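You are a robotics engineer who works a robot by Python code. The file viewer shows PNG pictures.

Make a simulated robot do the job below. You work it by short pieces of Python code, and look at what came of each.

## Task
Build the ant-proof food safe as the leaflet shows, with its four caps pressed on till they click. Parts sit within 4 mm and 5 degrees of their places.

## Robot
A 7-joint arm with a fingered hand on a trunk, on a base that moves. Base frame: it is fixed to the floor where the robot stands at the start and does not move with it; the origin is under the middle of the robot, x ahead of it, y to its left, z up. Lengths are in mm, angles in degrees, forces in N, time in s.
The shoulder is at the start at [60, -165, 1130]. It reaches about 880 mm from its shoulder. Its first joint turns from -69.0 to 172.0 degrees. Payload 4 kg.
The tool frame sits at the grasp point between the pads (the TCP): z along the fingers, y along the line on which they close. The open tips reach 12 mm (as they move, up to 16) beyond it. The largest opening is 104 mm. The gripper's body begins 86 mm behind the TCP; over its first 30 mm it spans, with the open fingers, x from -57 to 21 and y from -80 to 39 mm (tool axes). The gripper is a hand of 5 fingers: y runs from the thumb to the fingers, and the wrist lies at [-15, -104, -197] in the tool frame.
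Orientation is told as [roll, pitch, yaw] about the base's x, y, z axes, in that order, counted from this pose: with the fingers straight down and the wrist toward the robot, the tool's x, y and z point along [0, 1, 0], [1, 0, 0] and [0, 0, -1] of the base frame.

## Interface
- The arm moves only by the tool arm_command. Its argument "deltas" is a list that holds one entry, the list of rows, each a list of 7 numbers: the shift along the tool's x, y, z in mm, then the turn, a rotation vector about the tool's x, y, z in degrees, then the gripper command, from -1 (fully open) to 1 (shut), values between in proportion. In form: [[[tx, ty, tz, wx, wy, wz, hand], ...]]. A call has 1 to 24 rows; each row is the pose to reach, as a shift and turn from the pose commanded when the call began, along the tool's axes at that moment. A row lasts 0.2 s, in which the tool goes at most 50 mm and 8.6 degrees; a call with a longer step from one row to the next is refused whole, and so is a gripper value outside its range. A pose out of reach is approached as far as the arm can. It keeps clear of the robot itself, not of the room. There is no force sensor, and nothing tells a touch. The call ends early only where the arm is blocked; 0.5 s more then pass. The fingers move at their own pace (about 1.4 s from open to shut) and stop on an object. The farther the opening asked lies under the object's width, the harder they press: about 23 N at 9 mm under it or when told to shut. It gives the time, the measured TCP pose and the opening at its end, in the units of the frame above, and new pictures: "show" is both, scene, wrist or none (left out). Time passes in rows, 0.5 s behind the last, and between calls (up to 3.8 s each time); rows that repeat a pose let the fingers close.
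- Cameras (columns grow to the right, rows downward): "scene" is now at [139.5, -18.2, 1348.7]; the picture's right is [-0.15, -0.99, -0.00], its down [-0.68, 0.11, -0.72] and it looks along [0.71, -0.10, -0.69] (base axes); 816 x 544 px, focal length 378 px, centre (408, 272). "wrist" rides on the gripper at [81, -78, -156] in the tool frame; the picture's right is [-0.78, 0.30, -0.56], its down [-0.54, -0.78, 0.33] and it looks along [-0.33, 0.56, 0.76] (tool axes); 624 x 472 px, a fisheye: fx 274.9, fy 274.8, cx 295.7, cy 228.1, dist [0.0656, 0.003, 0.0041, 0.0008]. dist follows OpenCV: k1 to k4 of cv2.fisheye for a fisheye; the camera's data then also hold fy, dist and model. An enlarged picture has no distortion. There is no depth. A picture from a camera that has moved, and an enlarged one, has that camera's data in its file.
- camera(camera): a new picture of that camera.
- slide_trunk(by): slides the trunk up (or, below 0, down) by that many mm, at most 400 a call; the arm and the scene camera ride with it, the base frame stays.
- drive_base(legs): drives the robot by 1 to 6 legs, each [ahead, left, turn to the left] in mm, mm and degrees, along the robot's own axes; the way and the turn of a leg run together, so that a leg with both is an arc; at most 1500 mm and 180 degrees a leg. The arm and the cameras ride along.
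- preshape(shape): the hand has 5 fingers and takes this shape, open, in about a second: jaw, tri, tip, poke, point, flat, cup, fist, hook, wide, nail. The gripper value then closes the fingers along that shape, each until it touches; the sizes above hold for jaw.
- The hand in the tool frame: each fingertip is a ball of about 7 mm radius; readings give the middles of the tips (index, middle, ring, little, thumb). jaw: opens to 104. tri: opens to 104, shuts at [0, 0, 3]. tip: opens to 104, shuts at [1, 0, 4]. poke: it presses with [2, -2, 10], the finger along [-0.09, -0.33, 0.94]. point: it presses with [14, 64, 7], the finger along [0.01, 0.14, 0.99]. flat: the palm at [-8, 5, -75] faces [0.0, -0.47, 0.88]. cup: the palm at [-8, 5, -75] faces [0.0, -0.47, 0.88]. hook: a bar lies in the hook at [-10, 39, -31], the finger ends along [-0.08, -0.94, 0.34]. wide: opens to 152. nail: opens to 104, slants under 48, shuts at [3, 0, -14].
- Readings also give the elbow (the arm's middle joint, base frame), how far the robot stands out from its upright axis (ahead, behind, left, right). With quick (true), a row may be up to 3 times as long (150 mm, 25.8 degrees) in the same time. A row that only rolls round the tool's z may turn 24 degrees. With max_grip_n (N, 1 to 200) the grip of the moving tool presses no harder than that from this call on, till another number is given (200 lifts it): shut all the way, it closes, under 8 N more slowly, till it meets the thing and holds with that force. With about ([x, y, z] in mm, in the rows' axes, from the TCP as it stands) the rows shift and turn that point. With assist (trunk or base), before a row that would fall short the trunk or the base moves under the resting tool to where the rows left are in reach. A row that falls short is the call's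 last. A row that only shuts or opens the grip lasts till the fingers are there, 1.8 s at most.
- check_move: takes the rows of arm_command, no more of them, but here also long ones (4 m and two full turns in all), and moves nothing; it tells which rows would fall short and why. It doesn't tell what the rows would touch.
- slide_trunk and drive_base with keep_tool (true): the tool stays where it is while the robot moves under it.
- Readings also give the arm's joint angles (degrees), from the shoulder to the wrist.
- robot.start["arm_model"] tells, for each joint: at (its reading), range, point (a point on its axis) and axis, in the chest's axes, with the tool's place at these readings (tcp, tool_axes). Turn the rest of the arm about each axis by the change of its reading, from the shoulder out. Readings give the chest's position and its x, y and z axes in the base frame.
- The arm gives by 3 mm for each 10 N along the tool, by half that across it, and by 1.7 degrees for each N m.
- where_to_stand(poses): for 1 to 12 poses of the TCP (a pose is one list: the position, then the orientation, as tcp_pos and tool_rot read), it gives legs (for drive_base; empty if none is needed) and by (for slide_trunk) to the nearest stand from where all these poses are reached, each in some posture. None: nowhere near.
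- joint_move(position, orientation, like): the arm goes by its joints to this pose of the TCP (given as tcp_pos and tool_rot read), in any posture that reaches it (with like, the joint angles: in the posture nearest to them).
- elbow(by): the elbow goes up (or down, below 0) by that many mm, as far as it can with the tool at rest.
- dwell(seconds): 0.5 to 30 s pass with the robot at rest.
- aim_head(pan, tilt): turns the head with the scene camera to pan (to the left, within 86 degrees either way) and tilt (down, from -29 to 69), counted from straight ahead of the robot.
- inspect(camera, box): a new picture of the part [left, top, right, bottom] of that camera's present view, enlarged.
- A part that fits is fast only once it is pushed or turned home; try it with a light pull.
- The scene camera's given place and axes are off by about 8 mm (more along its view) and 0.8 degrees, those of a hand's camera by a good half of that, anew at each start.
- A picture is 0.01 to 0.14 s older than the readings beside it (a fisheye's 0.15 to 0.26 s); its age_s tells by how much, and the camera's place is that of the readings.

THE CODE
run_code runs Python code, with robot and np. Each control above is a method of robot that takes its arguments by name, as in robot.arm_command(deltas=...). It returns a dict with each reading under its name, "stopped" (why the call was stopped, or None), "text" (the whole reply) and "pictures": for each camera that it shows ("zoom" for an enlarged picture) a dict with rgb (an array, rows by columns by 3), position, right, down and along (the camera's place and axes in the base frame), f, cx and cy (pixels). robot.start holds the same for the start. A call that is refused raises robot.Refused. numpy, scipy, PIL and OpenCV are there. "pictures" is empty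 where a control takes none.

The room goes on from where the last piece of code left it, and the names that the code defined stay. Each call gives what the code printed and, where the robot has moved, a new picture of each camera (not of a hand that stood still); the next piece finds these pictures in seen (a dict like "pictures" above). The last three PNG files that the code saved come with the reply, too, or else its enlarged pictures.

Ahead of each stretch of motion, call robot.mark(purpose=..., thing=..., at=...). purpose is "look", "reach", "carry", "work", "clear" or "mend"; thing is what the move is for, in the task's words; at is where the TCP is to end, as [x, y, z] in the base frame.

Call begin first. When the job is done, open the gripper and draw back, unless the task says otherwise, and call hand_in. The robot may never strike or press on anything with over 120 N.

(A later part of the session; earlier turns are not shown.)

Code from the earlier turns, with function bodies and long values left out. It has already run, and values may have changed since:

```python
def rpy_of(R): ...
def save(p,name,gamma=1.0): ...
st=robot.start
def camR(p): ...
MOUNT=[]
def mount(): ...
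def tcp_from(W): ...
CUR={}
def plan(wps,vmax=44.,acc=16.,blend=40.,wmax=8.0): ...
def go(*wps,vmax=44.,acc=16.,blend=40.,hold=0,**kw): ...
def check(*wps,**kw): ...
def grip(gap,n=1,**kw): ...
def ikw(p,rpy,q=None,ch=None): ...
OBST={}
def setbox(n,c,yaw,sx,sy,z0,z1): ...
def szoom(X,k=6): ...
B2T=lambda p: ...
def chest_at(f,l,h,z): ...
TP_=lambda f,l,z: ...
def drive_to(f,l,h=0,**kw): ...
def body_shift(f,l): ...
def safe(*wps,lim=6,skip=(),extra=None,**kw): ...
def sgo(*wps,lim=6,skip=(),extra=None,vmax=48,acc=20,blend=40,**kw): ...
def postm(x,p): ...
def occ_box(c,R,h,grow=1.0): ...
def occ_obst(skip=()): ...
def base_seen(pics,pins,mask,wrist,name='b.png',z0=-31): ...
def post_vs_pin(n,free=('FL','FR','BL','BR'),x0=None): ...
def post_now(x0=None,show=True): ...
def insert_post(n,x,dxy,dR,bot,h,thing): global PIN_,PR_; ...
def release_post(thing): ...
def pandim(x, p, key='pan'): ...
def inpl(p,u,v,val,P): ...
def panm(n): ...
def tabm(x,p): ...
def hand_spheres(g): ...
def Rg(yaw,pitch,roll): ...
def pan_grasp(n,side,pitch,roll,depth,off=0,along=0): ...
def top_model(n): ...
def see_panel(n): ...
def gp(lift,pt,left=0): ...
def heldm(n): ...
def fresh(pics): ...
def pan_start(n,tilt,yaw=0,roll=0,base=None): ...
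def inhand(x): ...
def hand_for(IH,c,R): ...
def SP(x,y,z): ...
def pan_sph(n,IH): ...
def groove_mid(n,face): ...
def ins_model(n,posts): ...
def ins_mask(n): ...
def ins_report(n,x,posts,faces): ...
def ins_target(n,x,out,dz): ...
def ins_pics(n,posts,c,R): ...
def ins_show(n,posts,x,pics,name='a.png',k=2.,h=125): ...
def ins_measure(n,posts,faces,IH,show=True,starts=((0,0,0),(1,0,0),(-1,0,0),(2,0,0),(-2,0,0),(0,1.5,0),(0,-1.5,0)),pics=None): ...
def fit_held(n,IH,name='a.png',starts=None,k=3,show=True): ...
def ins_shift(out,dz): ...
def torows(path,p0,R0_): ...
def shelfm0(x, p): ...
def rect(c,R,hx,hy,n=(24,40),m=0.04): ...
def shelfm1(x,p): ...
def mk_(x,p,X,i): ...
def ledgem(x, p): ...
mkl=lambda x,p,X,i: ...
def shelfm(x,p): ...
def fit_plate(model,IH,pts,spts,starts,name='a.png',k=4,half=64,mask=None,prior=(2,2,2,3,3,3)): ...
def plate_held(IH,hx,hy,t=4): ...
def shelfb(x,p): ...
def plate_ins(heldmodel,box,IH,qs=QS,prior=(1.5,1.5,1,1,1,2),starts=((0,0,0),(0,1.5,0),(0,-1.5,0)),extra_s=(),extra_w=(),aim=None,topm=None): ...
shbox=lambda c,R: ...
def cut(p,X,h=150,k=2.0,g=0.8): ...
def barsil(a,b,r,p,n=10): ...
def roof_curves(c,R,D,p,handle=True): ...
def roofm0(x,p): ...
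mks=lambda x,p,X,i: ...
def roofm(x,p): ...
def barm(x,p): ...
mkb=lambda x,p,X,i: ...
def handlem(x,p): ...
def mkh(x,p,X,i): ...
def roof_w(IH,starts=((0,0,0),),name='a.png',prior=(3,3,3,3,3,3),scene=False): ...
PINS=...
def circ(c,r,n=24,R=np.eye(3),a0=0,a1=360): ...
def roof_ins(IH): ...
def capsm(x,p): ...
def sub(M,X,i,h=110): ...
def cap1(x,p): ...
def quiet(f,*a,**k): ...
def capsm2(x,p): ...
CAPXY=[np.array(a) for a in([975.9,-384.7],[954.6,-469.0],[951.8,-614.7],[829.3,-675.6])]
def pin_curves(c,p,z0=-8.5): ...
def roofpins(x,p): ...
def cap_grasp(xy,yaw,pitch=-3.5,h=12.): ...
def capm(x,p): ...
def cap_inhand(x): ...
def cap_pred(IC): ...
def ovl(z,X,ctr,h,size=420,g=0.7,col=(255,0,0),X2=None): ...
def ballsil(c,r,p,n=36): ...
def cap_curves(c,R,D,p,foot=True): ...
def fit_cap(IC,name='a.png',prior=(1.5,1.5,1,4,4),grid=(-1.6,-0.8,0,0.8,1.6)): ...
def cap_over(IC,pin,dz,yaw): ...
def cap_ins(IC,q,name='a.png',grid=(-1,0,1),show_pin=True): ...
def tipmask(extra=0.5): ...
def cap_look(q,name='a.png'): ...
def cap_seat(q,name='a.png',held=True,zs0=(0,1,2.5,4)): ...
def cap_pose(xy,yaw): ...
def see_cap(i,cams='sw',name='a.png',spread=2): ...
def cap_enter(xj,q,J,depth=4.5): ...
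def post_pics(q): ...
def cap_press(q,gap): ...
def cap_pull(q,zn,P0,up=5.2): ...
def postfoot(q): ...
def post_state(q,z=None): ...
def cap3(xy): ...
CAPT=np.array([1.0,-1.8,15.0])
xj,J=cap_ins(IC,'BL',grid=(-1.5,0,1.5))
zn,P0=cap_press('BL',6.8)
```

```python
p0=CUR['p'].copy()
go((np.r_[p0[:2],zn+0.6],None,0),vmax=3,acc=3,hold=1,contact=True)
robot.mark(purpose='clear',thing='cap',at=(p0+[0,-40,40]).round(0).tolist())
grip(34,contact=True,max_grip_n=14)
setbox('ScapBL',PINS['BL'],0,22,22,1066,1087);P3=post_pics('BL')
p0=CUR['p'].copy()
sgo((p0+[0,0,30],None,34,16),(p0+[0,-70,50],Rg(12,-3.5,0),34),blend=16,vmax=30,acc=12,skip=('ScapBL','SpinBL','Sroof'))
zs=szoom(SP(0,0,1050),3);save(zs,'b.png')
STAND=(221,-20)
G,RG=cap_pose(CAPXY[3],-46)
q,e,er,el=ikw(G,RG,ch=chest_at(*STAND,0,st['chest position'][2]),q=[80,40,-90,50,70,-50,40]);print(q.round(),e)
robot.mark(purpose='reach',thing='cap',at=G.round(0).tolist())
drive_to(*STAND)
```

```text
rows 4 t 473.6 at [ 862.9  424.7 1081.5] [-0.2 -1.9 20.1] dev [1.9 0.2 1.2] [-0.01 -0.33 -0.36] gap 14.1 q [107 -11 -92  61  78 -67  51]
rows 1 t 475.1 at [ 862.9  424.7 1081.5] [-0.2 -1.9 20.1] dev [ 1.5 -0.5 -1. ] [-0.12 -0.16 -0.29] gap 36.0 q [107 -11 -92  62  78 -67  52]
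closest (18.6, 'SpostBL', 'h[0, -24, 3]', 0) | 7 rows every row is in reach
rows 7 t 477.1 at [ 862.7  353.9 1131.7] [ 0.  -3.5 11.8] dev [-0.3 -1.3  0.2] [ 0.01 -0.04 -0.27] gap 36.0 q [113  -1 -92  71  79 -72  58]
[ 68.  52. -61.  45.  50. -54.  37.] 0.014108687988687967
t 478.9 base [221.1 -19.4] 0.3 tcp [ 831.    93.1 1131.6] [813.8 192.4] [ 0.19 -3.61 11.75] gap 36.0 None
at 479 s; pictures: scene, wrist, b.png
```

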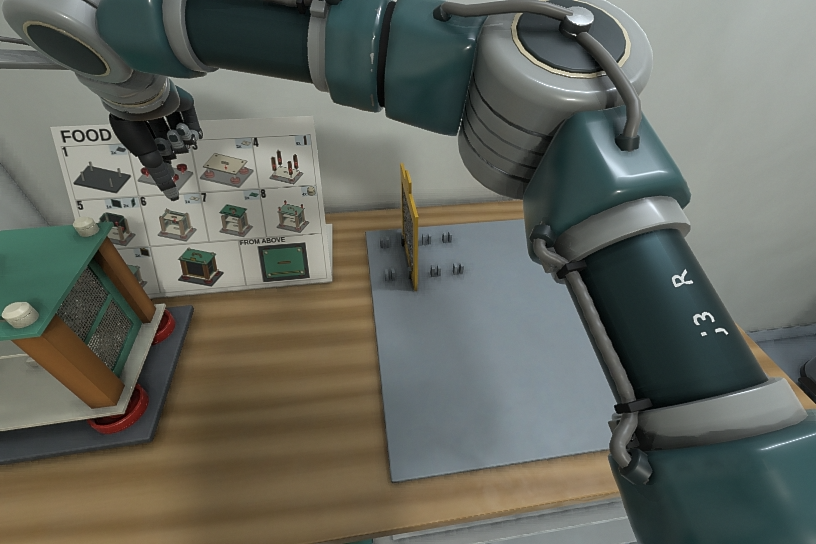

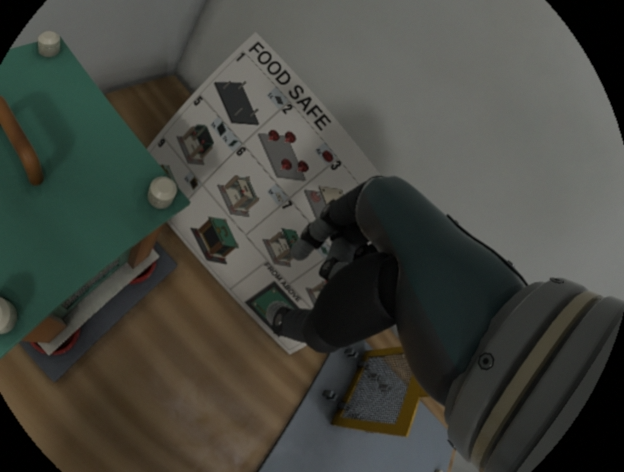

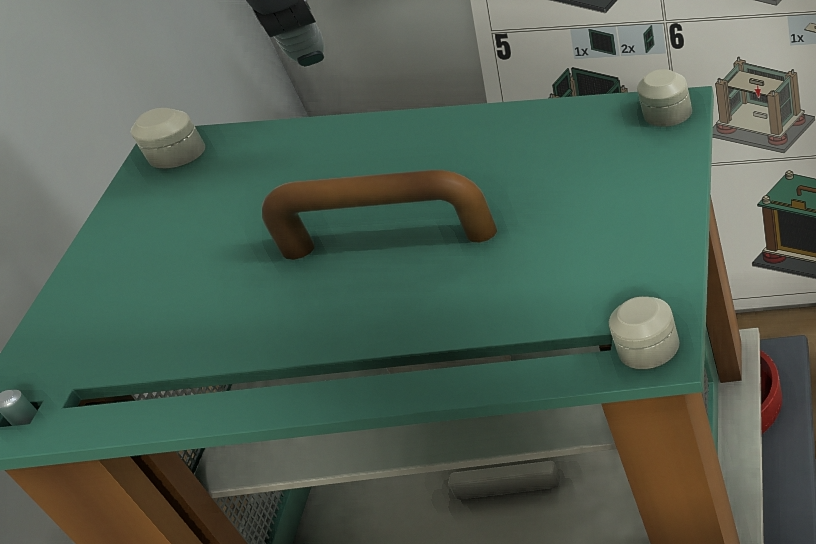

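```python
wps=[(TP_(820,-150,1095),Rg(-15,-3.5,0),34),(G+[-15,35,95],RG,34),(G+[0,0,27],RG,34,24)]
check(*wps[:-1],(G,RG,34),blend=50)
sgo(*wps,blend=50,vmax=48,acc=18,lim=20,hold=2)
xs,xw=see_cap(3,spread=3);x3=cap3(xw)
```

```text
23 rows: every row is in reach
fingertips at the last pose, as now bent (base frame): [[846.0, -692.0, 874.0], [818.0, -676.0, 923.0], [804.0, -684.0, 932.0], [795.0, -691.0, 938.0], [812.0, -657.0, 872.0]]
closest (59.0, 'door', 'h[9, 23, 4]', 7) | 22 rows every row is in reach
rows 24 t 484.6 at [ 826.9 -675.1  902.6] [ -0.   -3.7 -46.2] dev [-1.5  1.6  0.5] [-0.18 -0.13 -0.2 ] gap 36.0 q [  92   56 -108   50   72  -47   47]
3 s [ 827.91 -674.17] [-0.65  1.23] 4.61
3 w [ 827.58 -674.63] [-0.98  0.77] 3.5
cap [ 827.59 -675.    859.44] 3.51
at 485 s; pictures: scene, wrist, a.png
```

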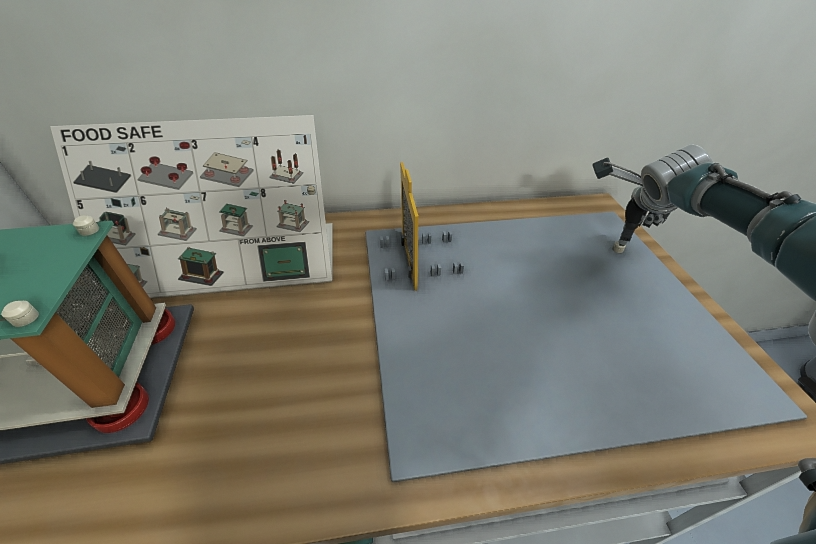

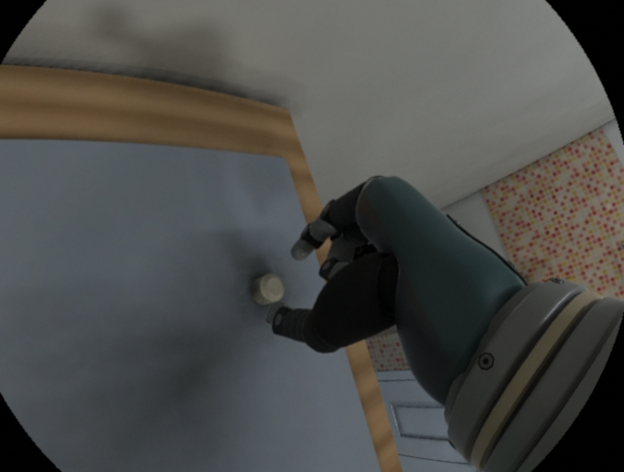

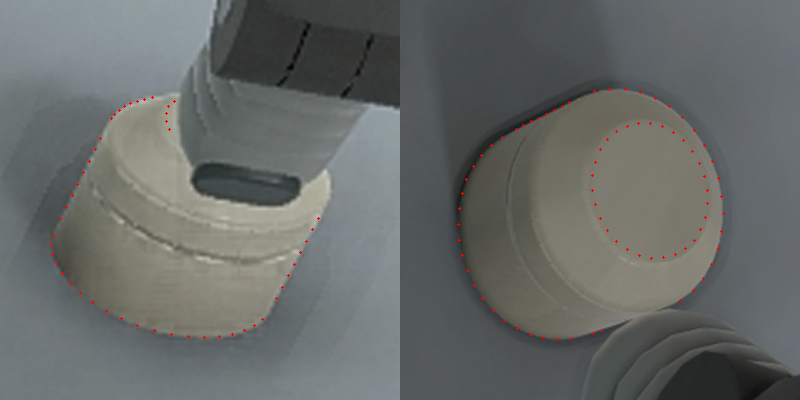

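```python
import inspect as _i
RG=Rg(-46,-3.5,0);G=x3-RG@CAPT
print(G)
robot.mark(purpose='reach',thing='cap',at=[float(v) for v in G])
go((G,RG,31),vmax=11,acc=7,hold=1)
grip(0,max_grip_n=14,contact=True)
xc,IC=fit_cap((CAPT,RG.T@np.array([0,0,1.])),prior=(1.5,1.5,.6,.5,.5))
print(np.round(xc,2),np.round(IC[0],2),np.round(IC[1],3))
```

```text
[ 827.482 -676.329  874.526]
rows 5 t 485.7 at [ 828.2 -675.5  874.9] [  0.   -3.5 -46. ] dev [1.4 1.5 0.8] [ 0.03  0.03 -0.02] gap 31.2 q [  89   55 -107   48   72  -44   48]
rows 1 t 487.2 at [ 828.2 -675.5  874.9] [  0.   -3.5 -46. ] dev [0.4 0.5 0.2] [ 0.    0.04 -0.03] gap 18.5 q [  89   55 -107   48   72  -44   48]
cap in tool [-0.35 -1.67 14.95] [-0.005  0.064 -0.998] world tilt [ 0.3 -0.1] score 3.46
[ 827.45 -675.21  859.9     0.33   -0.07] [-0.35 -1.67 14.95] [-0.005  0.064 -0.998]
at 487 s; pictures: scene, wrist, a.png
```

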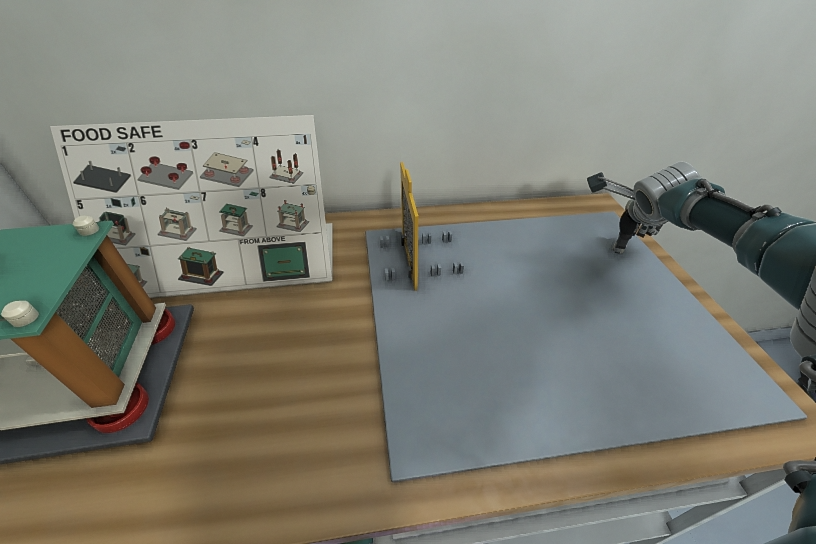

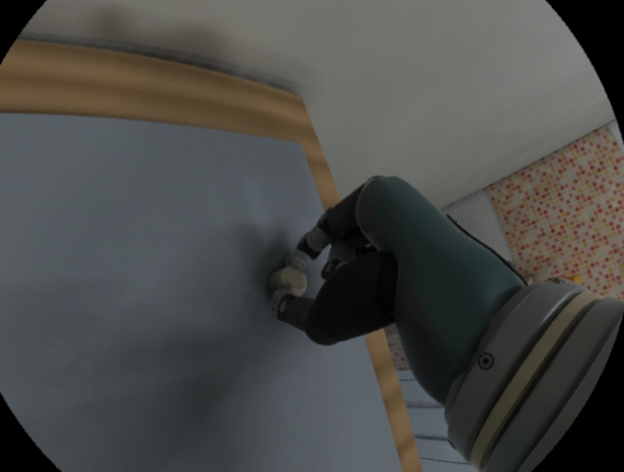

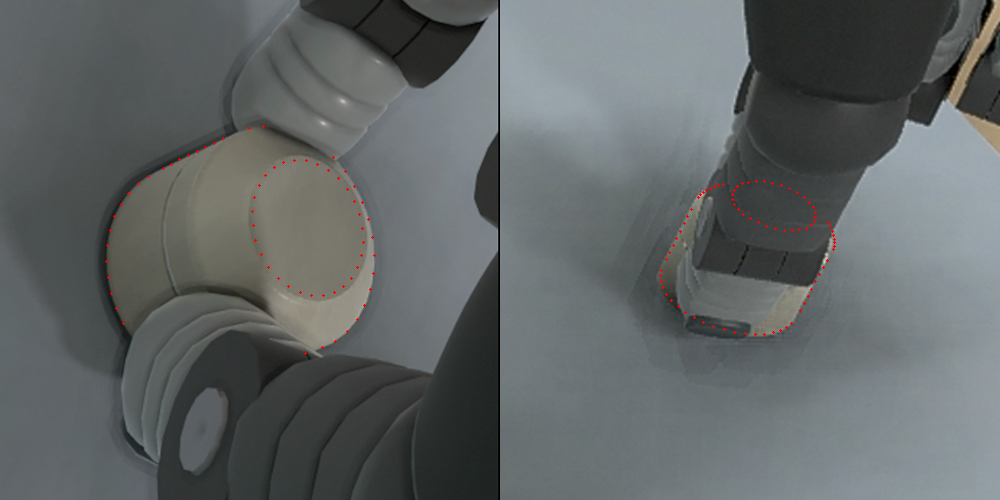

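```python
ICm=(IC[0]-np.array([0.3,0,0]),IC[1])
pH,RH=cap_over(ICm,PINS['FL'],32,20)
STAND=(221,205)
bs=body_shift(*STAND);pre=pH+bs
print('pH',pH,'pre',pre,B2T(pre[:2]) ,bs)
p0=CUR['p'].copy()
print(B2T(p0[:2]))
for n in ['door','tab','ScapFR','Sroof']: print(n,OBST[n])
```

```text
pH [ 714.57   441.316 1124.025] pre [ 687.721  218.781 1124.025] [656.42  299.898] [ -26.849 -222.535    0.   ]
[ 903.456 -571.013]
door (array([ 909.582, -235.917,  943.638]), array([[ 0.993,  0.121,  0.002],
       [-0.121,  0.992,  0.021],
       [ 0.001, -0.021,  1.   ]]), array([88.8 ,  2.55, 84.6 ]))
tab (array([ 909.733, -233.91 , 1039.074]), array([[ 0.993,  0.121,  0.002],
       [-0.121,  0.992,  0.021],
       [ 0.001, -0.021,  1.   ]]), array([22.881,  2.55 , 11.357]))
ScapFR (array([ 693.92 ,  231.694, 1076.5  ]), array([[1., 0., 0.],
       [0., 1., 0.],
       [0., 0., 1.]]), array([11. , 11. , 10.5]))
Sroof (array([ 778.475,  328.861, 1063.25 ]), array([[ 0.995,  0.096,  0.   ],
       [-0.096,  0.995, -0.   ],
       [-0.   ,  0.   ,  1.   ]]), array([ 95.  , 125.  ,   3.25]))
at 487 s; pictures: none, as the robot has not moved
```

```python
R0=CUR['R'].copy()
from scipy.spatial.transform import Rotation as Ro, Slerp
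def mixR(Ra,Rb,t): return Slerp([0,1],Ro.from_matrix([Ra,Rb]))(t).as_matrix()
w1=(p0+[0,0,35],R0,0)
w2=(TP_(760,-250,1110),mixR(R0,RH,0.4),0)
w3=(pre,RH,0)
print(len(plan([w1,w2,w3],vmax=48,acc=20)))
print(safe(w1,w2,w3,vmax=48,acc=20))
check(w1,w2,w3,vmax=48,acc=20)
```

```text
24
closest (26.8, 'ScapFR', 'h[9, 16, 4]', 22) | 24 rows every row is in reach
None
24 rows: every row is in reach
fingertips at the last pose, as now bent (base frame): [[700.0, 224.0, 1122.0], [683.0, 209.0, 1178.0], [684.0, 191.0, 1186.0], [688.0, 181.0, 1192.0], [671.0, 213.0, 1122.0]]
at 487 s; pictures: scene, wrist
```

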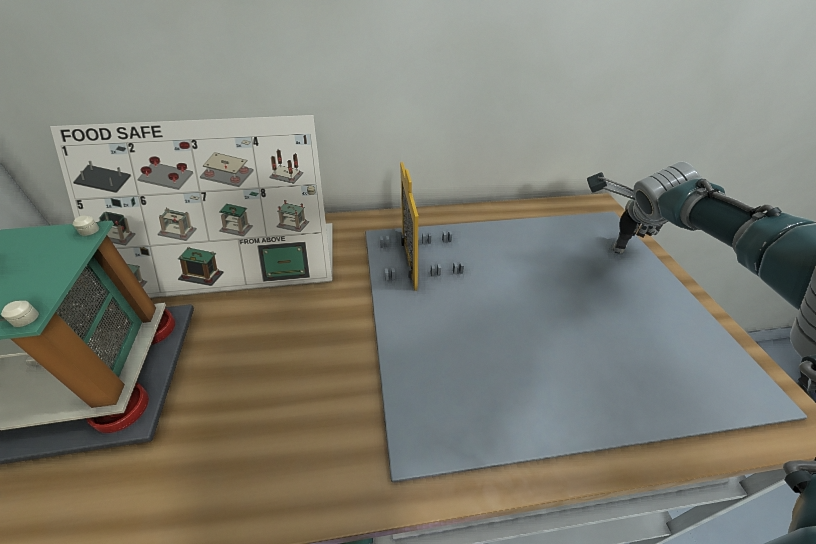

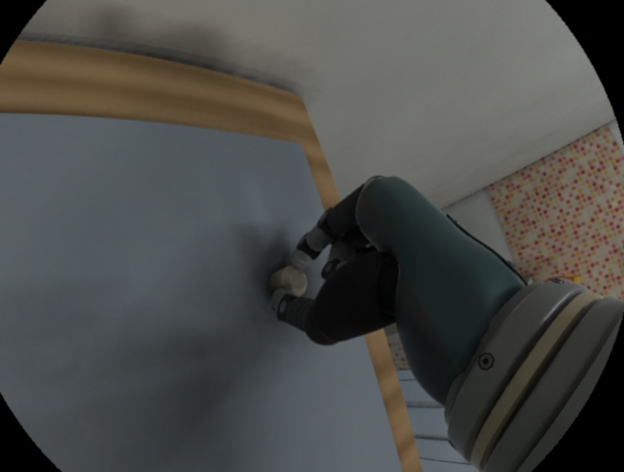

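```python
p10,R10=cap_over(ICm,PINS['FL'],10,20)
robot.mark(purpose='carry',thing='cap',at=[float(v) for v in p10])
sgo(w1,w2,w3)
drive_to(*STAND)
print(CUR['p'],pH)
sgo((p10,R10,0),vmax=9,acc=6,hold=4)
xj,J=cap_ins(IC,'FL',grid=(-1.5,0,1.5))
```

```text
closest (26.8, 'ScapFR', 'h[9, 16, 4]', 22) | 24 rows every row is in reach
rows 24 t 493.2 at [ 685.8  218.8 1125.7] [-0.2  0.1 66. ] dev [-1.9  0.   1.7] [0.01 0.12 0.02] gap 17.1 q [118 -12 -88  83  79 -76  74]
t 495.4 base [220.3 207.2] 0.4 tcp [ 712.2  439.4 1125.4] [654.2 521.8] [-0.27  0.14 65.75] gap 17.1 None
[ 712.227  439.386 1125.381] [ 714.57   441.316 1124.025]
closest (-11.5, 'wallL', 'h[84, -84, -164]', 6) | 7 rows would fall short: row 5, 6, 7 (row 5: joint 2 at its end (1 is at the shoulder); short by 3.0 mm and 4.0 degrees; no clear posture reaches the last pose from here; it does with the base 71.0 mm ahead 
Traceback (most recent call last):
  File "code223", line 6, in <module>
    sgo((p10,R10,0),vmax=9,acc=6,hold=4)
    ~~~^^^^^^^^^^^^^^^^^^^^^^^^^^^^^^^^^
  File "code73", line 22, in sgo
    safe(*wps,lim=lim,skip=skip,extra=extra,vmax=vmax,acc=acc,blend=blend);return go(*wps,vmax=vmax,acc=acc,blend=blend,**kw)
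    ~~~~^^^^^^^^^^^^^^^^^^^^^^^^^^^^^^^^^^^^^^^^^^^^^^^^^^^^^^^^^^^^^^^^^^
  File "code73", line 20, in safe
    assert b[0]>lim and 'every row' in r,'not safe'
           ^^^^^^^^^^^^^^^^^^^^^^^^^^^^^
AssertionError: not safe
at 495 s; pictures: scene, wrist
```

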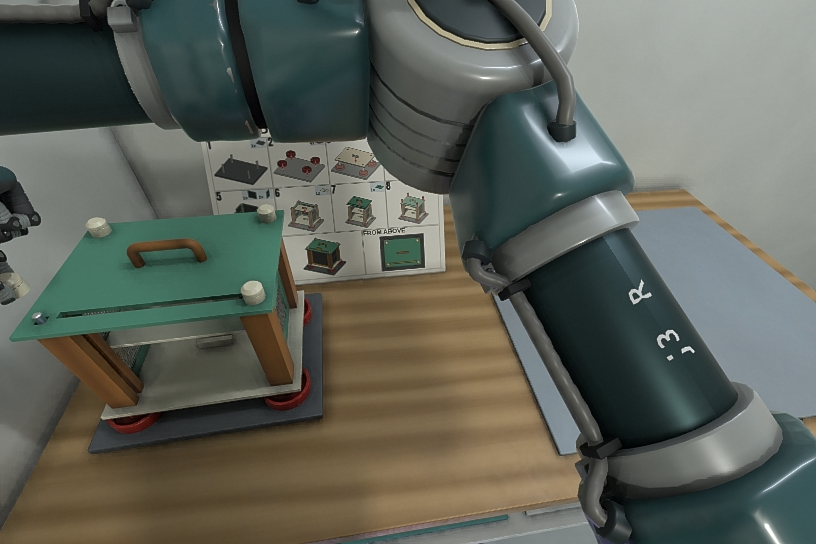

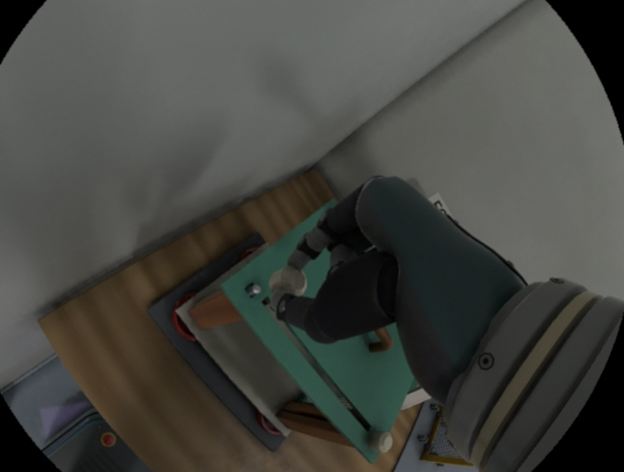

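```python
r=robot.camera(camera='scene')
print(r['text'][:1500])
```

```text
taken
at 495 s; pictures: none, as the robot has not moved
```

```python
R0=np.array([[0,1,0],[1,0,0],[0,0,-1.]])
print(st['tcp_pos'],st['tool_rot'])
print(CUR['p'],rpy_of(CUR['R']),rpy_of(RH),rpy_of(R10))
```

```text
[713.4, 439.0, 1124.9] [-0.3, -3.5, 20.1]
[ 712.227  439.386 1125.381] [-0.287 -3.577 19.757] [-0.285 -3.663 20.017] [ -0.284  -3.664 -25.982]
at 495 s; pictures: none, as the robot has not moved
```

```python
print([np.round(m[0],1) for m in MOUNT[-4:]])
while np.linalg.norm(MOUNT[-1][0]-[81,-78,-156])>10: MOUNT.pop()
print(len(MOUNT),mount()[0], max(np.linalg.norm(m[0]-[81,-78,-156]) for m in MOUNT))
pm,Rm=tcp_from(CUR['W']);print(pm,rpy_of(Rm))
p10,R10=cap_over(ICm,PINS['FL'],10,20);print(p10,rpy_of(R10))
safe((p10,R10,0),vmax=9,acc=6)
```

```text
[array([  81.5,  -76.2, -155.6]), array([  81.6,  -76.2, -155.6]), array([   2.5, -102.7, -164.1]), array([   0.5, -104.3, -163.1])]
204 [  81.424  -77.278 -155.802] 3.523424727269283
[ 711.766  439.441 1125.519] [-0.305 -3.551 20.137]
[ 714.57   441.316 1102.025] [-0.285 -3.663 20.017]
closest (14.8, 'SpinFL', 'h[0, -17, 3]', 3) | 4 rows every row is in reach
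at 495 s; pictures: scene, wrist
```

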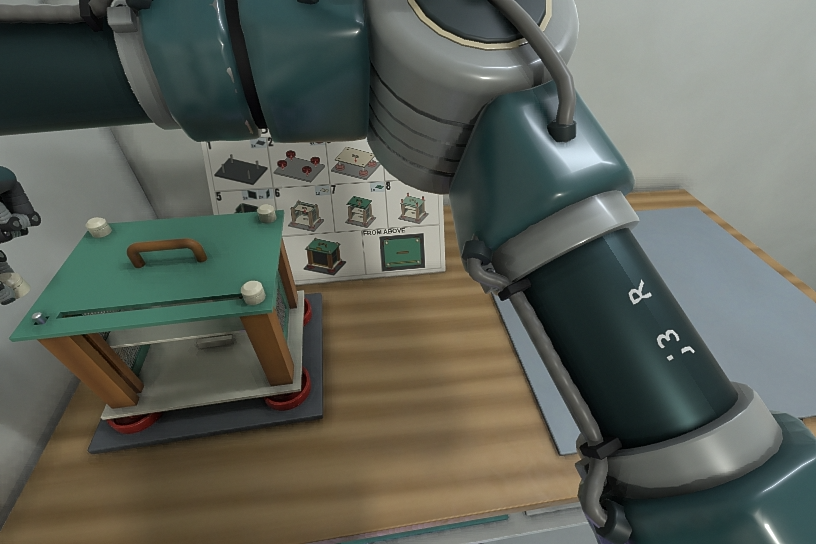

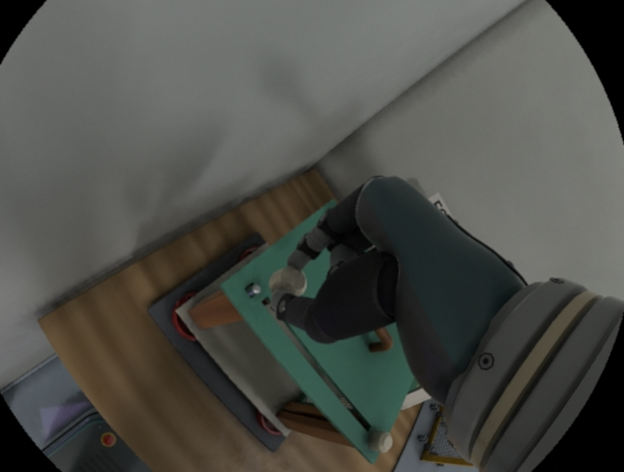

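```python
import dis,types
def gnames(code):
    s={i.argval for i in dis.get_instructions(code) if i.opname=='LOAD_GLOBAL'}
    for c in code.co_consts:
        if isinstance(c,types.CodeType): s|=gnames(c)
    return s
PROT={}
for k_,v_ in list(globals().items()):
    if isinstance(v_,types.FunctionType) and v_.__globals__ is globals():
        for g_ in gnames(v_.__code__):
            if g_ in globals() and not callable(globals()[g_]) and not isinstance(globals()[g_],types.ModuleType): PROT.setdefault(g_,[]).append(k_)
print({k:v[:3] for k,v in PROT.items()})
sgo((p10,R10,0),vmax=9,acc=6,hold=4)
xj,J=cap_ins(IC,'FL',grid=(-1.5,0,1.5))
```

```text
{'robot': ['zoom', 'sense', 'run'], 'R0': ['Rtool', 'rpy_of', 'Rg'], '_TA': ['fk'], '_A': ['fk'], '_P': ['fk'], '_q0': ['fk', 'ik'], 'AM': ['fk'], '_rng': ['ik', 'ik2'], 'CUR': ['rel', 'sense', 'plan'], 'LOG': ['upd'], 'st': ['brief', 'chest', 'ikw'], 'seen': ['wz'], 'OBS': ['add', 'BA', 'track'], 'CAL': ['truepose', 'BA', 'pnp'], 'VD': ['cal', 'BA'], 'DIST': ['BA'], 'VERT': ['BA'], 'PTS': ['BA', 'ang', 'init_obst'], 'SAMEZ': ['BA', 'update_world'], 'VIEWS': ['BA', 'track', 'recal'], 'HOBS': ['BA'], 'MOUNT': ['addmount', 'mount'], 'OBST': ['setbox', 'init_obst', 'clearance'], 'ZM': ['init_obst', 'pandim', 'see_panel'], 'REFP': ['track'], 'CD': ['cupm', 'cupfit', 'cup_vs_pin'], 'TH': ['T2B', 'B2T', 'chest_at'], 'PO': ['pinxy', 'basem', 'update_world'], 'BASE': ['pin1', 'pinobs', 'pinlow'], 'ZB': ['pinlow', 'cup_vs_pin', 'insert_cup'], 'INH': ['cup_vs_pin', 'hover_over', 'insert_cup'], 'LREF': ['ltrack'], 'RL': ['ltrack'], 'LEAF': ['ltrack'], 'G': ['cl'], 'sk': ['cl'], 'Rh': ['cl'], 'xf': ['ridge'], 'PST': ['post_grasp', 'see_post', 'pick_post'], 'TILT': ['post_grasp'], 'DEP': ['post_grasp'], 'PYAW': ['post_hover', 'post_vs_pin',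 'groove_mid'], 'PIN_': ['post_hover', 'post_vs_pin', 'post_now'], 'PR_': ['post_hover', 'post_vs_pin', 'post_now'], 'PD': ['post_hover', 'postm', 'post_vs_pin'], 'PROF': ['postm'], 'ZF': ['insert_post', 'postfoot'], 'PDIM': ['panm', 'top_model', 'see_panel'], 'R': ['tabm'], 'c': ['tabm'], 'PAN': ['pan_grasp', 'see_panel'], 'Rs_': ['SP', 'ins_report', 'ledgem'], 'cs_': ['SP'], 'PTOP': ['groove_mid', 'ins_measure', 'ins_pics'], 'WSH': ['ins_measure', 'plate_ins', 'roof_ins'], 'SC': ['mk_'], 'RD': ['roofm', 'roof_w', 'roofpins'], 'RX': ['barm', 'handlem', 'mkh'], 'xw': ['barm'], 'xs': ['barm'], 'RP_': ['roof_w', 'roof_ins'], 'PINS': ['roof_ins', 'cap_ins', 'cap_look'], 'CAPXY': ['see_cap'], 'XRP': ['cap_ins', 'cap_seat'], 'ZR': ['cap_ins', 'cap_look', 'cap_seat'], 'CAPT': ['cap_pose']}
closest (14.8, 'SpinFL', 'h[0, -17, 3]', 3) | 4 rows every row is in reach
rows 8 t 497.1 at [ 715.2  441.5 1102.2] [-0.3 -3.6 20.1] dev [1.3 0.5 0.3] [-0.06  0.15  0.18] gap 16.5 q [116 -13 -90  84  77 -75  75]
[2.09, 2.08, 2.08, 2.07, 2.02, 2.0, 1.88, 1.84, 1.83]
fit [ 716.2   439.13 1085.61   -0.64   -2.5   714.01  440.2  1077.03   -0.22    0.17    0.13    0.27   -0.81    1.17    1.26] sd [0.24 0.2  0.21 0.34 0.35 0.22 0.19 0.2  0.25 0.2  0.19 0.09 0.28 0.21 0.37] n [136, 84, 104] med 0.4 in 0.88
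cap in tool (wrist) [-1.16 -1.2  15.27] [ 0.02   0.025 -0.999] tilt [-0.6 -2.5] | pin - cap [-2.19  1.07 -8.58] pin moved [-0.14 -0.19  0.03] wsh [-0.81  1.17  1.26]
at 497 s; pictures: scene, wrist, a.png
```

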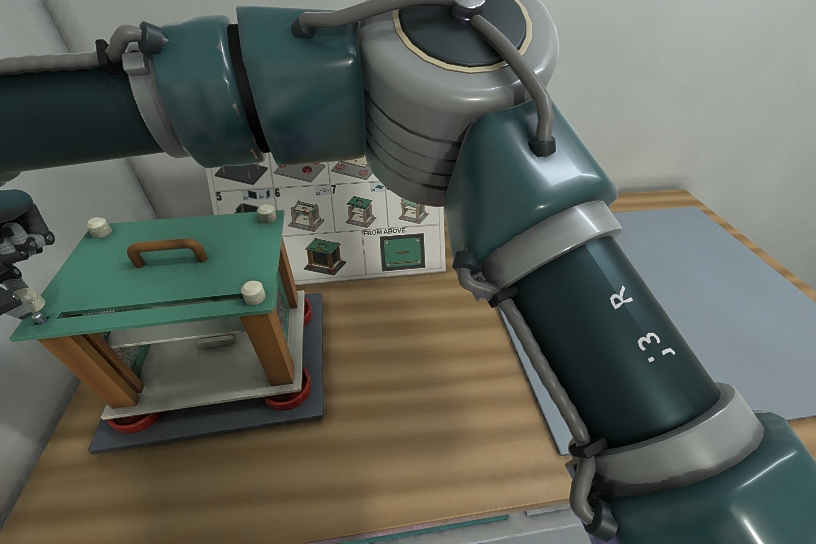

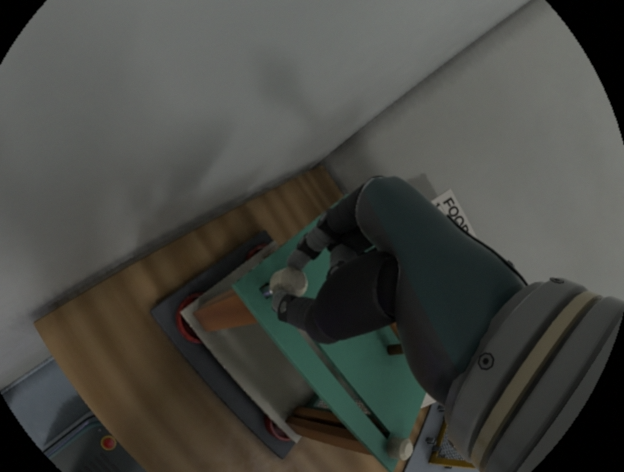

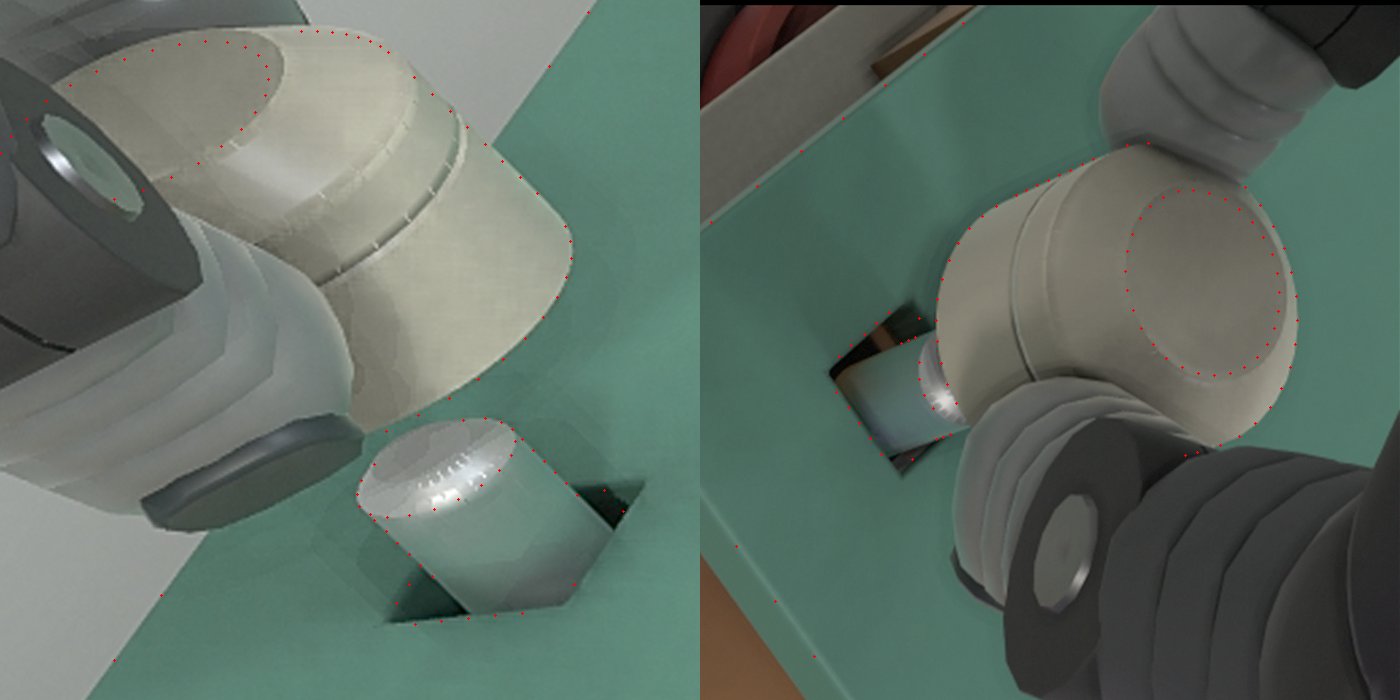

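```python
outs=[]
for dt in([0,0,0],[0,0.05,0],[0.05,0,0],[-0.05,0,0],[0,-0.05,0]):
  for dz in (0,-1.0):
    a_=IC[1]+dt;a_/=np.linalg.norm(a_)
    IC_=(IC[0]+np.array([0,0,dz])+11*np.array(dt)*-1,a_)
    xj_,J_=cap_ins(IC_,'FL',name='a.png',grid=(-1,1))
    outs.append((xj_,J_))
```

```text
[2.12, 2.08, 1.99, 1.95]
fit [ 716.13  439.05 1085.61   -0.97   -2.4   713.97  440.17 1077.06   -0.29    0.1     0.19    0.25   -0.87    1.25    1.41] sd [0.25 0.19 0.21 0.32 0.36 0.22 0.19 0.2  0.25 0.21 0.19 0.09 0.28 0.21 0.37] n [136, 82, 103] med 0.35 in 0.87
cap in tool (wrist) [-1.12 -1.31 15.11] [ 0.025  0.029 -0.999] tilt [-1.  -2.4] | pin - cap [-2.16  1.12 -8.56] pin moved [-0.18 -0.23  0.06] wsh [-0.87  1.25  1.41]
[2.1, 2.0, 1.99, 1.97]
fit [ 716.    438.96 1085.62   -1.34   -1.83  713.91  440.13 1077.09   -0.32    0.07    0.23    0.27   -0.86    1.31    1.46] sd [0.25 0.19 0.21 0.31 0.41 0.22 0.19 0.2  0.25 0.21 0.19 0.09 0.28 0.21 0.37] n [137, 82, 107] med 0.42 in 0.88
cap in tool (wrist) [-1.1  -1.43 15.04] [ 0.028  0.04  -0.999] tilt [-1.3 -1.8] | pin - cap [-2.09  1.17 -8.53] pin moved [-0.23 -0.27  0.09] wsh [-0.86  1.31  1.46]
[2.1, 2.1, 1.96, 1.93]
fit [ 716.02  438.95 1085.68   -1.17   -2.13  713.88  440.1  1077.13   -0.38    0.03    0.27    0.25   -0.79    1.33    1.34] sd [0.25 0.19 0.21 0.32 0.39 0.22 0.19 0.2  0.25 0.21 0.19 0.09 0.28 0.21 0.37] n [138, 83, 104] med 0.43 in 0.87
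cap in tool (wrist) [-1.13 -1.34 15.11] [ 0.027  0.035 -0.999] tilt [-1.2 -2.1] | pin - cap [-2.14  1.15 -8.54] pin moved [-0.26 -0.3   0.13] wsh [-0.79  1.33  1.34]
[2.15, 2.04, 2.03, 1.94]
fit [ 715.43  439.27 1085.75    0.93    2.23  713.91  440.13 1077.09   -0.3     0.12    0.21    0.29   -0.73    1.25    1.28] sd [0.25 0.2  0.2  0.38 0.54 0.22 0.19 0.2  0.25 0.2  0.19 0.09 0.28 0.21 0.35] n [147, 80, 102] med 0.34 in 0.88
cap in tool (wrist) [-0.72 -1.76 15.07] [-0.034  0.093 -0.995] tilt [0.9 2.2] | pin - cap [-1.52  0.86 -8.66] pin moved [-0.24 -0.27  0.09] wsh [-0.73  1.25  1.28]
[2.12, 2.05, 2.01, 1.94]
fit [ 716.13  439.05 1085.64   -0.87   -2.48  713.95  440.16 1077.08   -0.28    0.12    0.19    0.27   -0.8     1.24    1.3 ] sd [0.24 0.19 0.21 0.33 0.35 0.22 0.19 0.2  0.25 0.21 0.19 0.09 0.29 0.21 0.37] n [136, 82, 101] med 0.38 in 0.89
cap in tool (wrist) [-1.15 -1.25 15.19] [ 0.024  0.027 -0.999] tilt [-0.9 -2.5] | pin - cap [-2.18  1.11 -8.56] pin moved [-0.19 -0.24  0.08] wsh [-0.8   1.24  1.3 ]
[2.11, 2.05, 2.02, 1.9]
fit [ 716.1   439.04 1085.68   -0.69   -2.52  713.92  440.13 1077.1    -0.33    0.08    0.23    0.26   -0.75    1.27    1.26] sd [0.24 0.19 0.21 0.33 0.34 0.22 0.19 0.19 0.25 0.2  0.19 0.09 0.28 0.21 0.36] n [138, 85, 103] med 0.37 in 0.89
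cap in tool (wrist) [-1.14 -1.23 15.2 ] [ 0.021  0.025 -0.999] tilt [-0.7 -2.5] | pin - cap [-2.19  1.08 -8.58] pin moved [-0.23 -0.27  0.1 ] wsh [-0.75  1.27  1.26]
[2.11, 2.1, 2.01, 1.98]
fit [ 716.16  439.09 1085.67   -0.68   -2.51  713.97  440.17 1077.07   -0.28    0.12    0.18    0.26   -0.78    1.21    1.23] sd [0.24 0.2  0.21 0.33 0.35 0.22 0.19 0.19 0.25 0.2  0.19 0.09 0.28 0.2  0.36] n [135, 82, 104] med 0.39 in 0.89
cap in tool (wrist) [-1.16 -1.21 15.24] [ 0.021  0.025 -0.999] tilt [-0.7 -2.5] | pin - cap [-2.19  1.07 -8.61] pin moved [-0.18 -0.23  0.07] wsh [-0.78  1.21  1.23]
[2.17, 2.12, 2.0, 1.98]
fit [ 715.44  439.31 1085.8     1.15    1.99  713.92  440.14 1077.09   -0.3     0.14    0.21    0.29   -0.7     1.23    1.21] sd [0.25 0.2  0.21 0.4  0.55 0.22 0.19 0.2  0.25 0.21 0.19 0.09 0.29 0.21 0.36] n [150, 80, 103] med 0.33 in 0.86
cap in tool (wrist) [-0.72 -1.72 15.08] [-0.036  0.088 -0.995] tilt [1.1 2. ] | pin - cap [-1.52  0.83 -8.72] pin moved [-0.22 -0.25  0.09] wsh [-0.7   1.23  1.21]
[2.12, 2.09, 2.02, 1.95]
fit [ 716.18  439.09 1085.65   -0.67   -2.59  713.96  440.16 1077.07   -0.26    0.14    0.17    0.27   -0.74    1.2     1.18] sd [0.24 0.2  0.21 0.34 0.35 0.22 0.19 0.2  0.25 0.2  0.19 0.09 0.28 0.21 0.37] n [136, 82, 104] med 0.4 in 0.88
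cap in tool (wrist) [-1.19 -1.16 15.31] [ 0.021  0.024 -0.999] tilt [-0.7 -2.6] | pin - cap [-2.22  1.08 -8.59] pin moved [-0.18 -0.23  0.07] wsh [-0.74  1.2   1.18]
[2.12, 2.05, 2.03, 1.93]
fit [ 716.13  439.05 1085.69   -0.72   -2.52  713.93  440.14 1077.1    -0.29    0.11    0.2     0.27   -0.73    1.24    1.19] sd [0.24 0.2  0.21 0.35 0.35 0.22 0.19 0.19 0.25 0.2  0.19 0.09 0.28 0.21 0.37] n [134, 82, 104] med 0.4 in 0.89
cap in tool (wrist) [-1.17 -1.19 15.26] [ 0.022  0.025 -0.999] tilt [-0.7 -2.5] | pin - cap [-2.2   1.09 -8.58] pin moved [-0.21 -0.26  0.1 ] wsh [-0.73  1.24  1.19]
at 497 s; pictures: a.png
```

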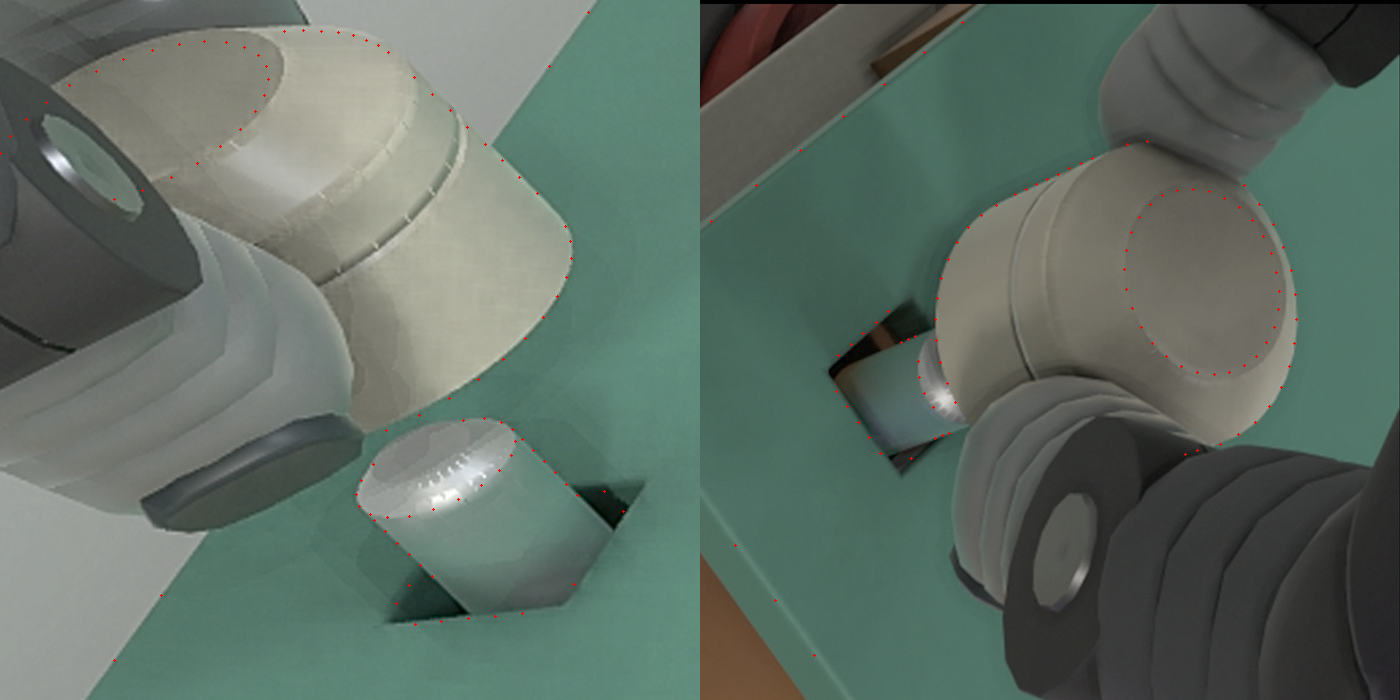

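```python
xj,J=cap_ins(outs[7][1],'FL',grid=(-0.7,0,0.7))
```

```text
[2.18, 2.18, 2.17, 2.17, 2.17, 2.16, 2.16, 2.14, 2.03]
fit [ 715.58  439.44 1085.88    1.76    0.87  714.    440.2  1077.03   -0.22    0.17    0.13    0.27   -0.81    1.18    1.26] sd [0.25 0.2  0.21 0.4  0.52 0.22 0.19 0.19 0.25 0.21 0.19 0.09 0.29 0.21 0.37] n [149, 85, 102] med 0.36 in 0.85
cap in tool (wrist) [-0.66 -1.65 14.96] [-0.039  0.066 -0.997] tilt [1.8 0.9] | pin - cap [-1.59  0.76 -8.85] pin moved [-0.15 -0.2   0.03] wsh [-0.81  1.18  1.26]
at 497 s; pictures: a.png
```

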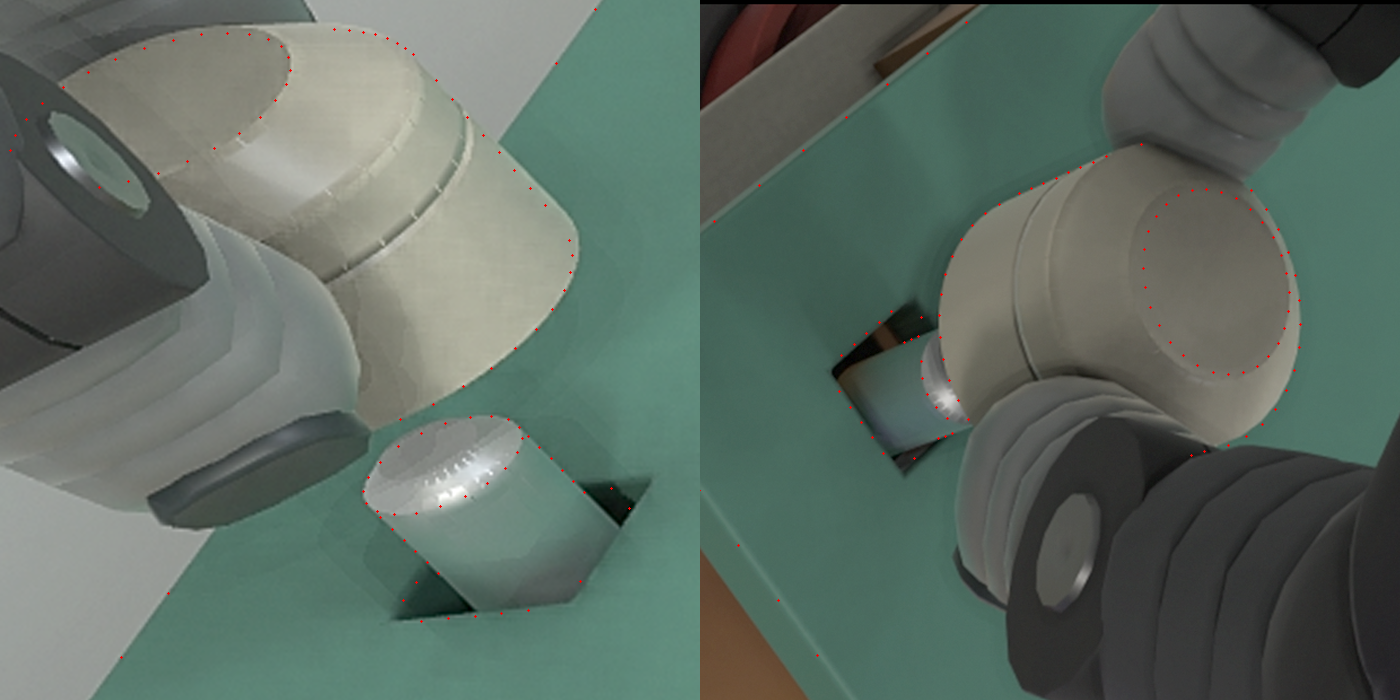

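```python
xm_=0.6*xj+0.4*outs[0][0]
print(np.round(xm_[:5],2),np.round(xm_[5:8]-xm_[:3],2))
robot.mark(purpose='carry',thing='cap',at=[714.,442.,1089.])
xse=cap_enter(xm_,'FL',J)
```

```text
[ 715.8   439.28 1085.77    0.67   -0.44] [-1.82  0.9  -8.73]
rows 9 t 499.1 at [ 713.4  442.6 1088.9] [-0.6 -3.2 20.1] dev [ 0.3 -0.2 -0.2] [ 0.13 -0.09  0.38] gap 16.9 q [115 -13 -91  84  76 -74  76]
[(2.09, 6.4), (2.09, 6.0), (2.08, 6.0), (2.05, 6.0), (2.05, 6.0), (2.03, 6.4)]
FL gap over roof 6.45 off pin [-0.54 -0.8 ] tilt [1.4 0.7] roof [-0.04  0.21 -0.05  0.19] wsh [-0.35  2.28  0.07] cap in tool [-0.12 -1.56 15.37]
at 499 s; pictures: scene, wrist, a.png
```

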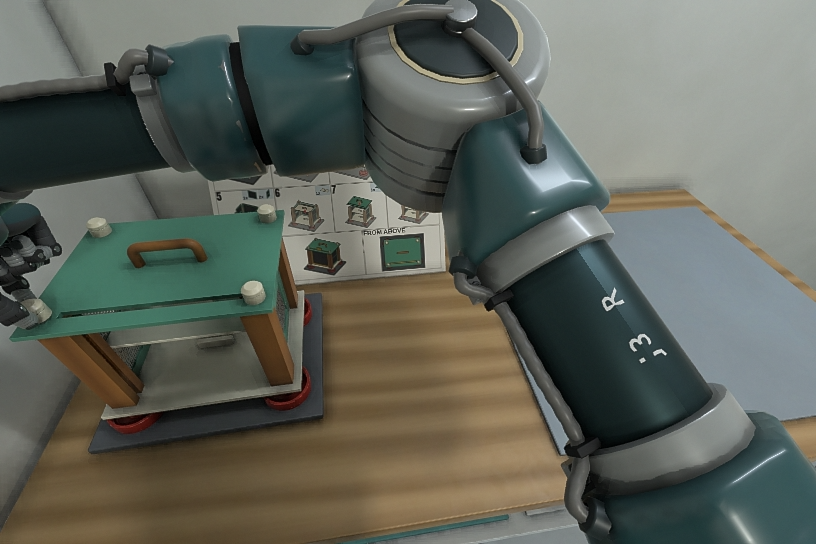

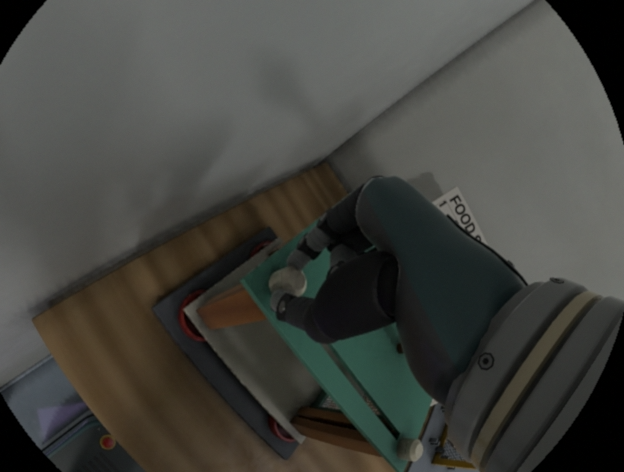

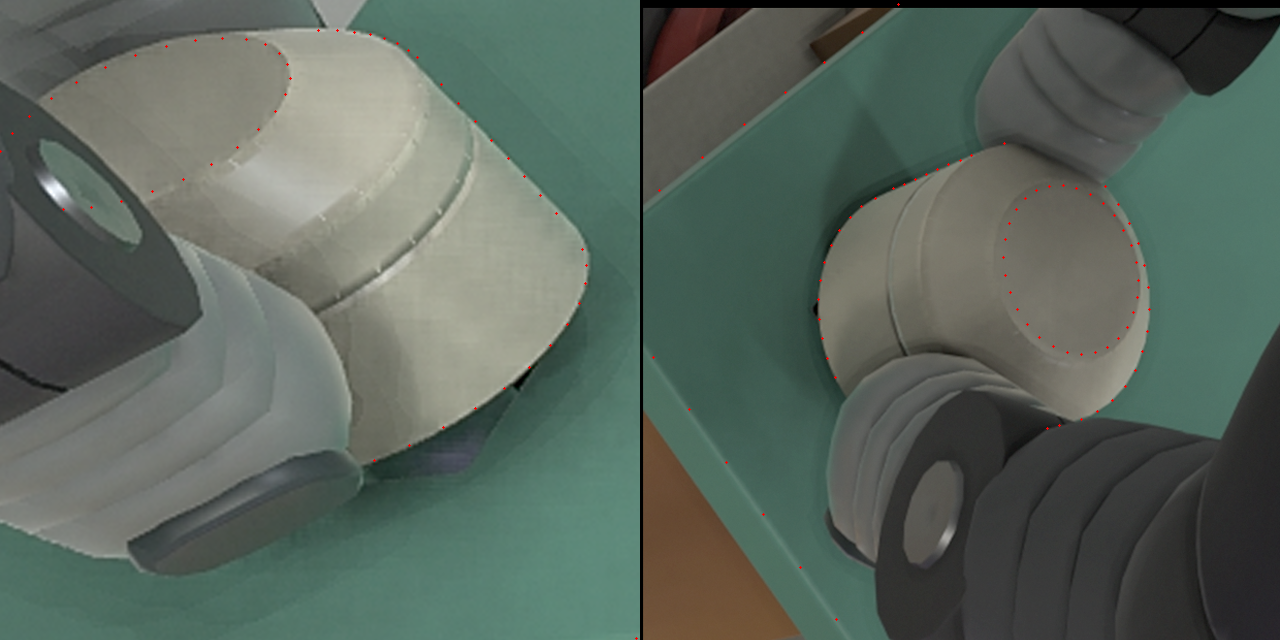

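```python
zn,P0=cap_press('FL',6.1)
xse=cap_seat('FL')
```

```text
rows 8 t 500.8 at [ 713.4  442.6 1074. ] [-0.6 -3.2 20.1] dev [0.4 0.2 6.7] [ 0.46 -0.26  0.33] gap 15.9 q [114 -13 -92  85  75 -74  77]
press about 22 N [-0.1, 14.3, 3.7] [-0.3, -15.4, 1.7]
[(2.32, -0.1), (2.32, 0.0), (2.29, -0.2), (2.28, 0.1), (2.27, -0.3), (2.27, -0.2)]
FL gap over roof -0.10 off pin [-0.38 -0.26] tilt [1.7 0.9] roof [-0.15 -0.13 -0.02  0.11] wsh [0.36 1.97 0.83] cap in tool [-0.64 -0.82 13.18]
at 501 s; pictures: scene, wrist, a.png
```

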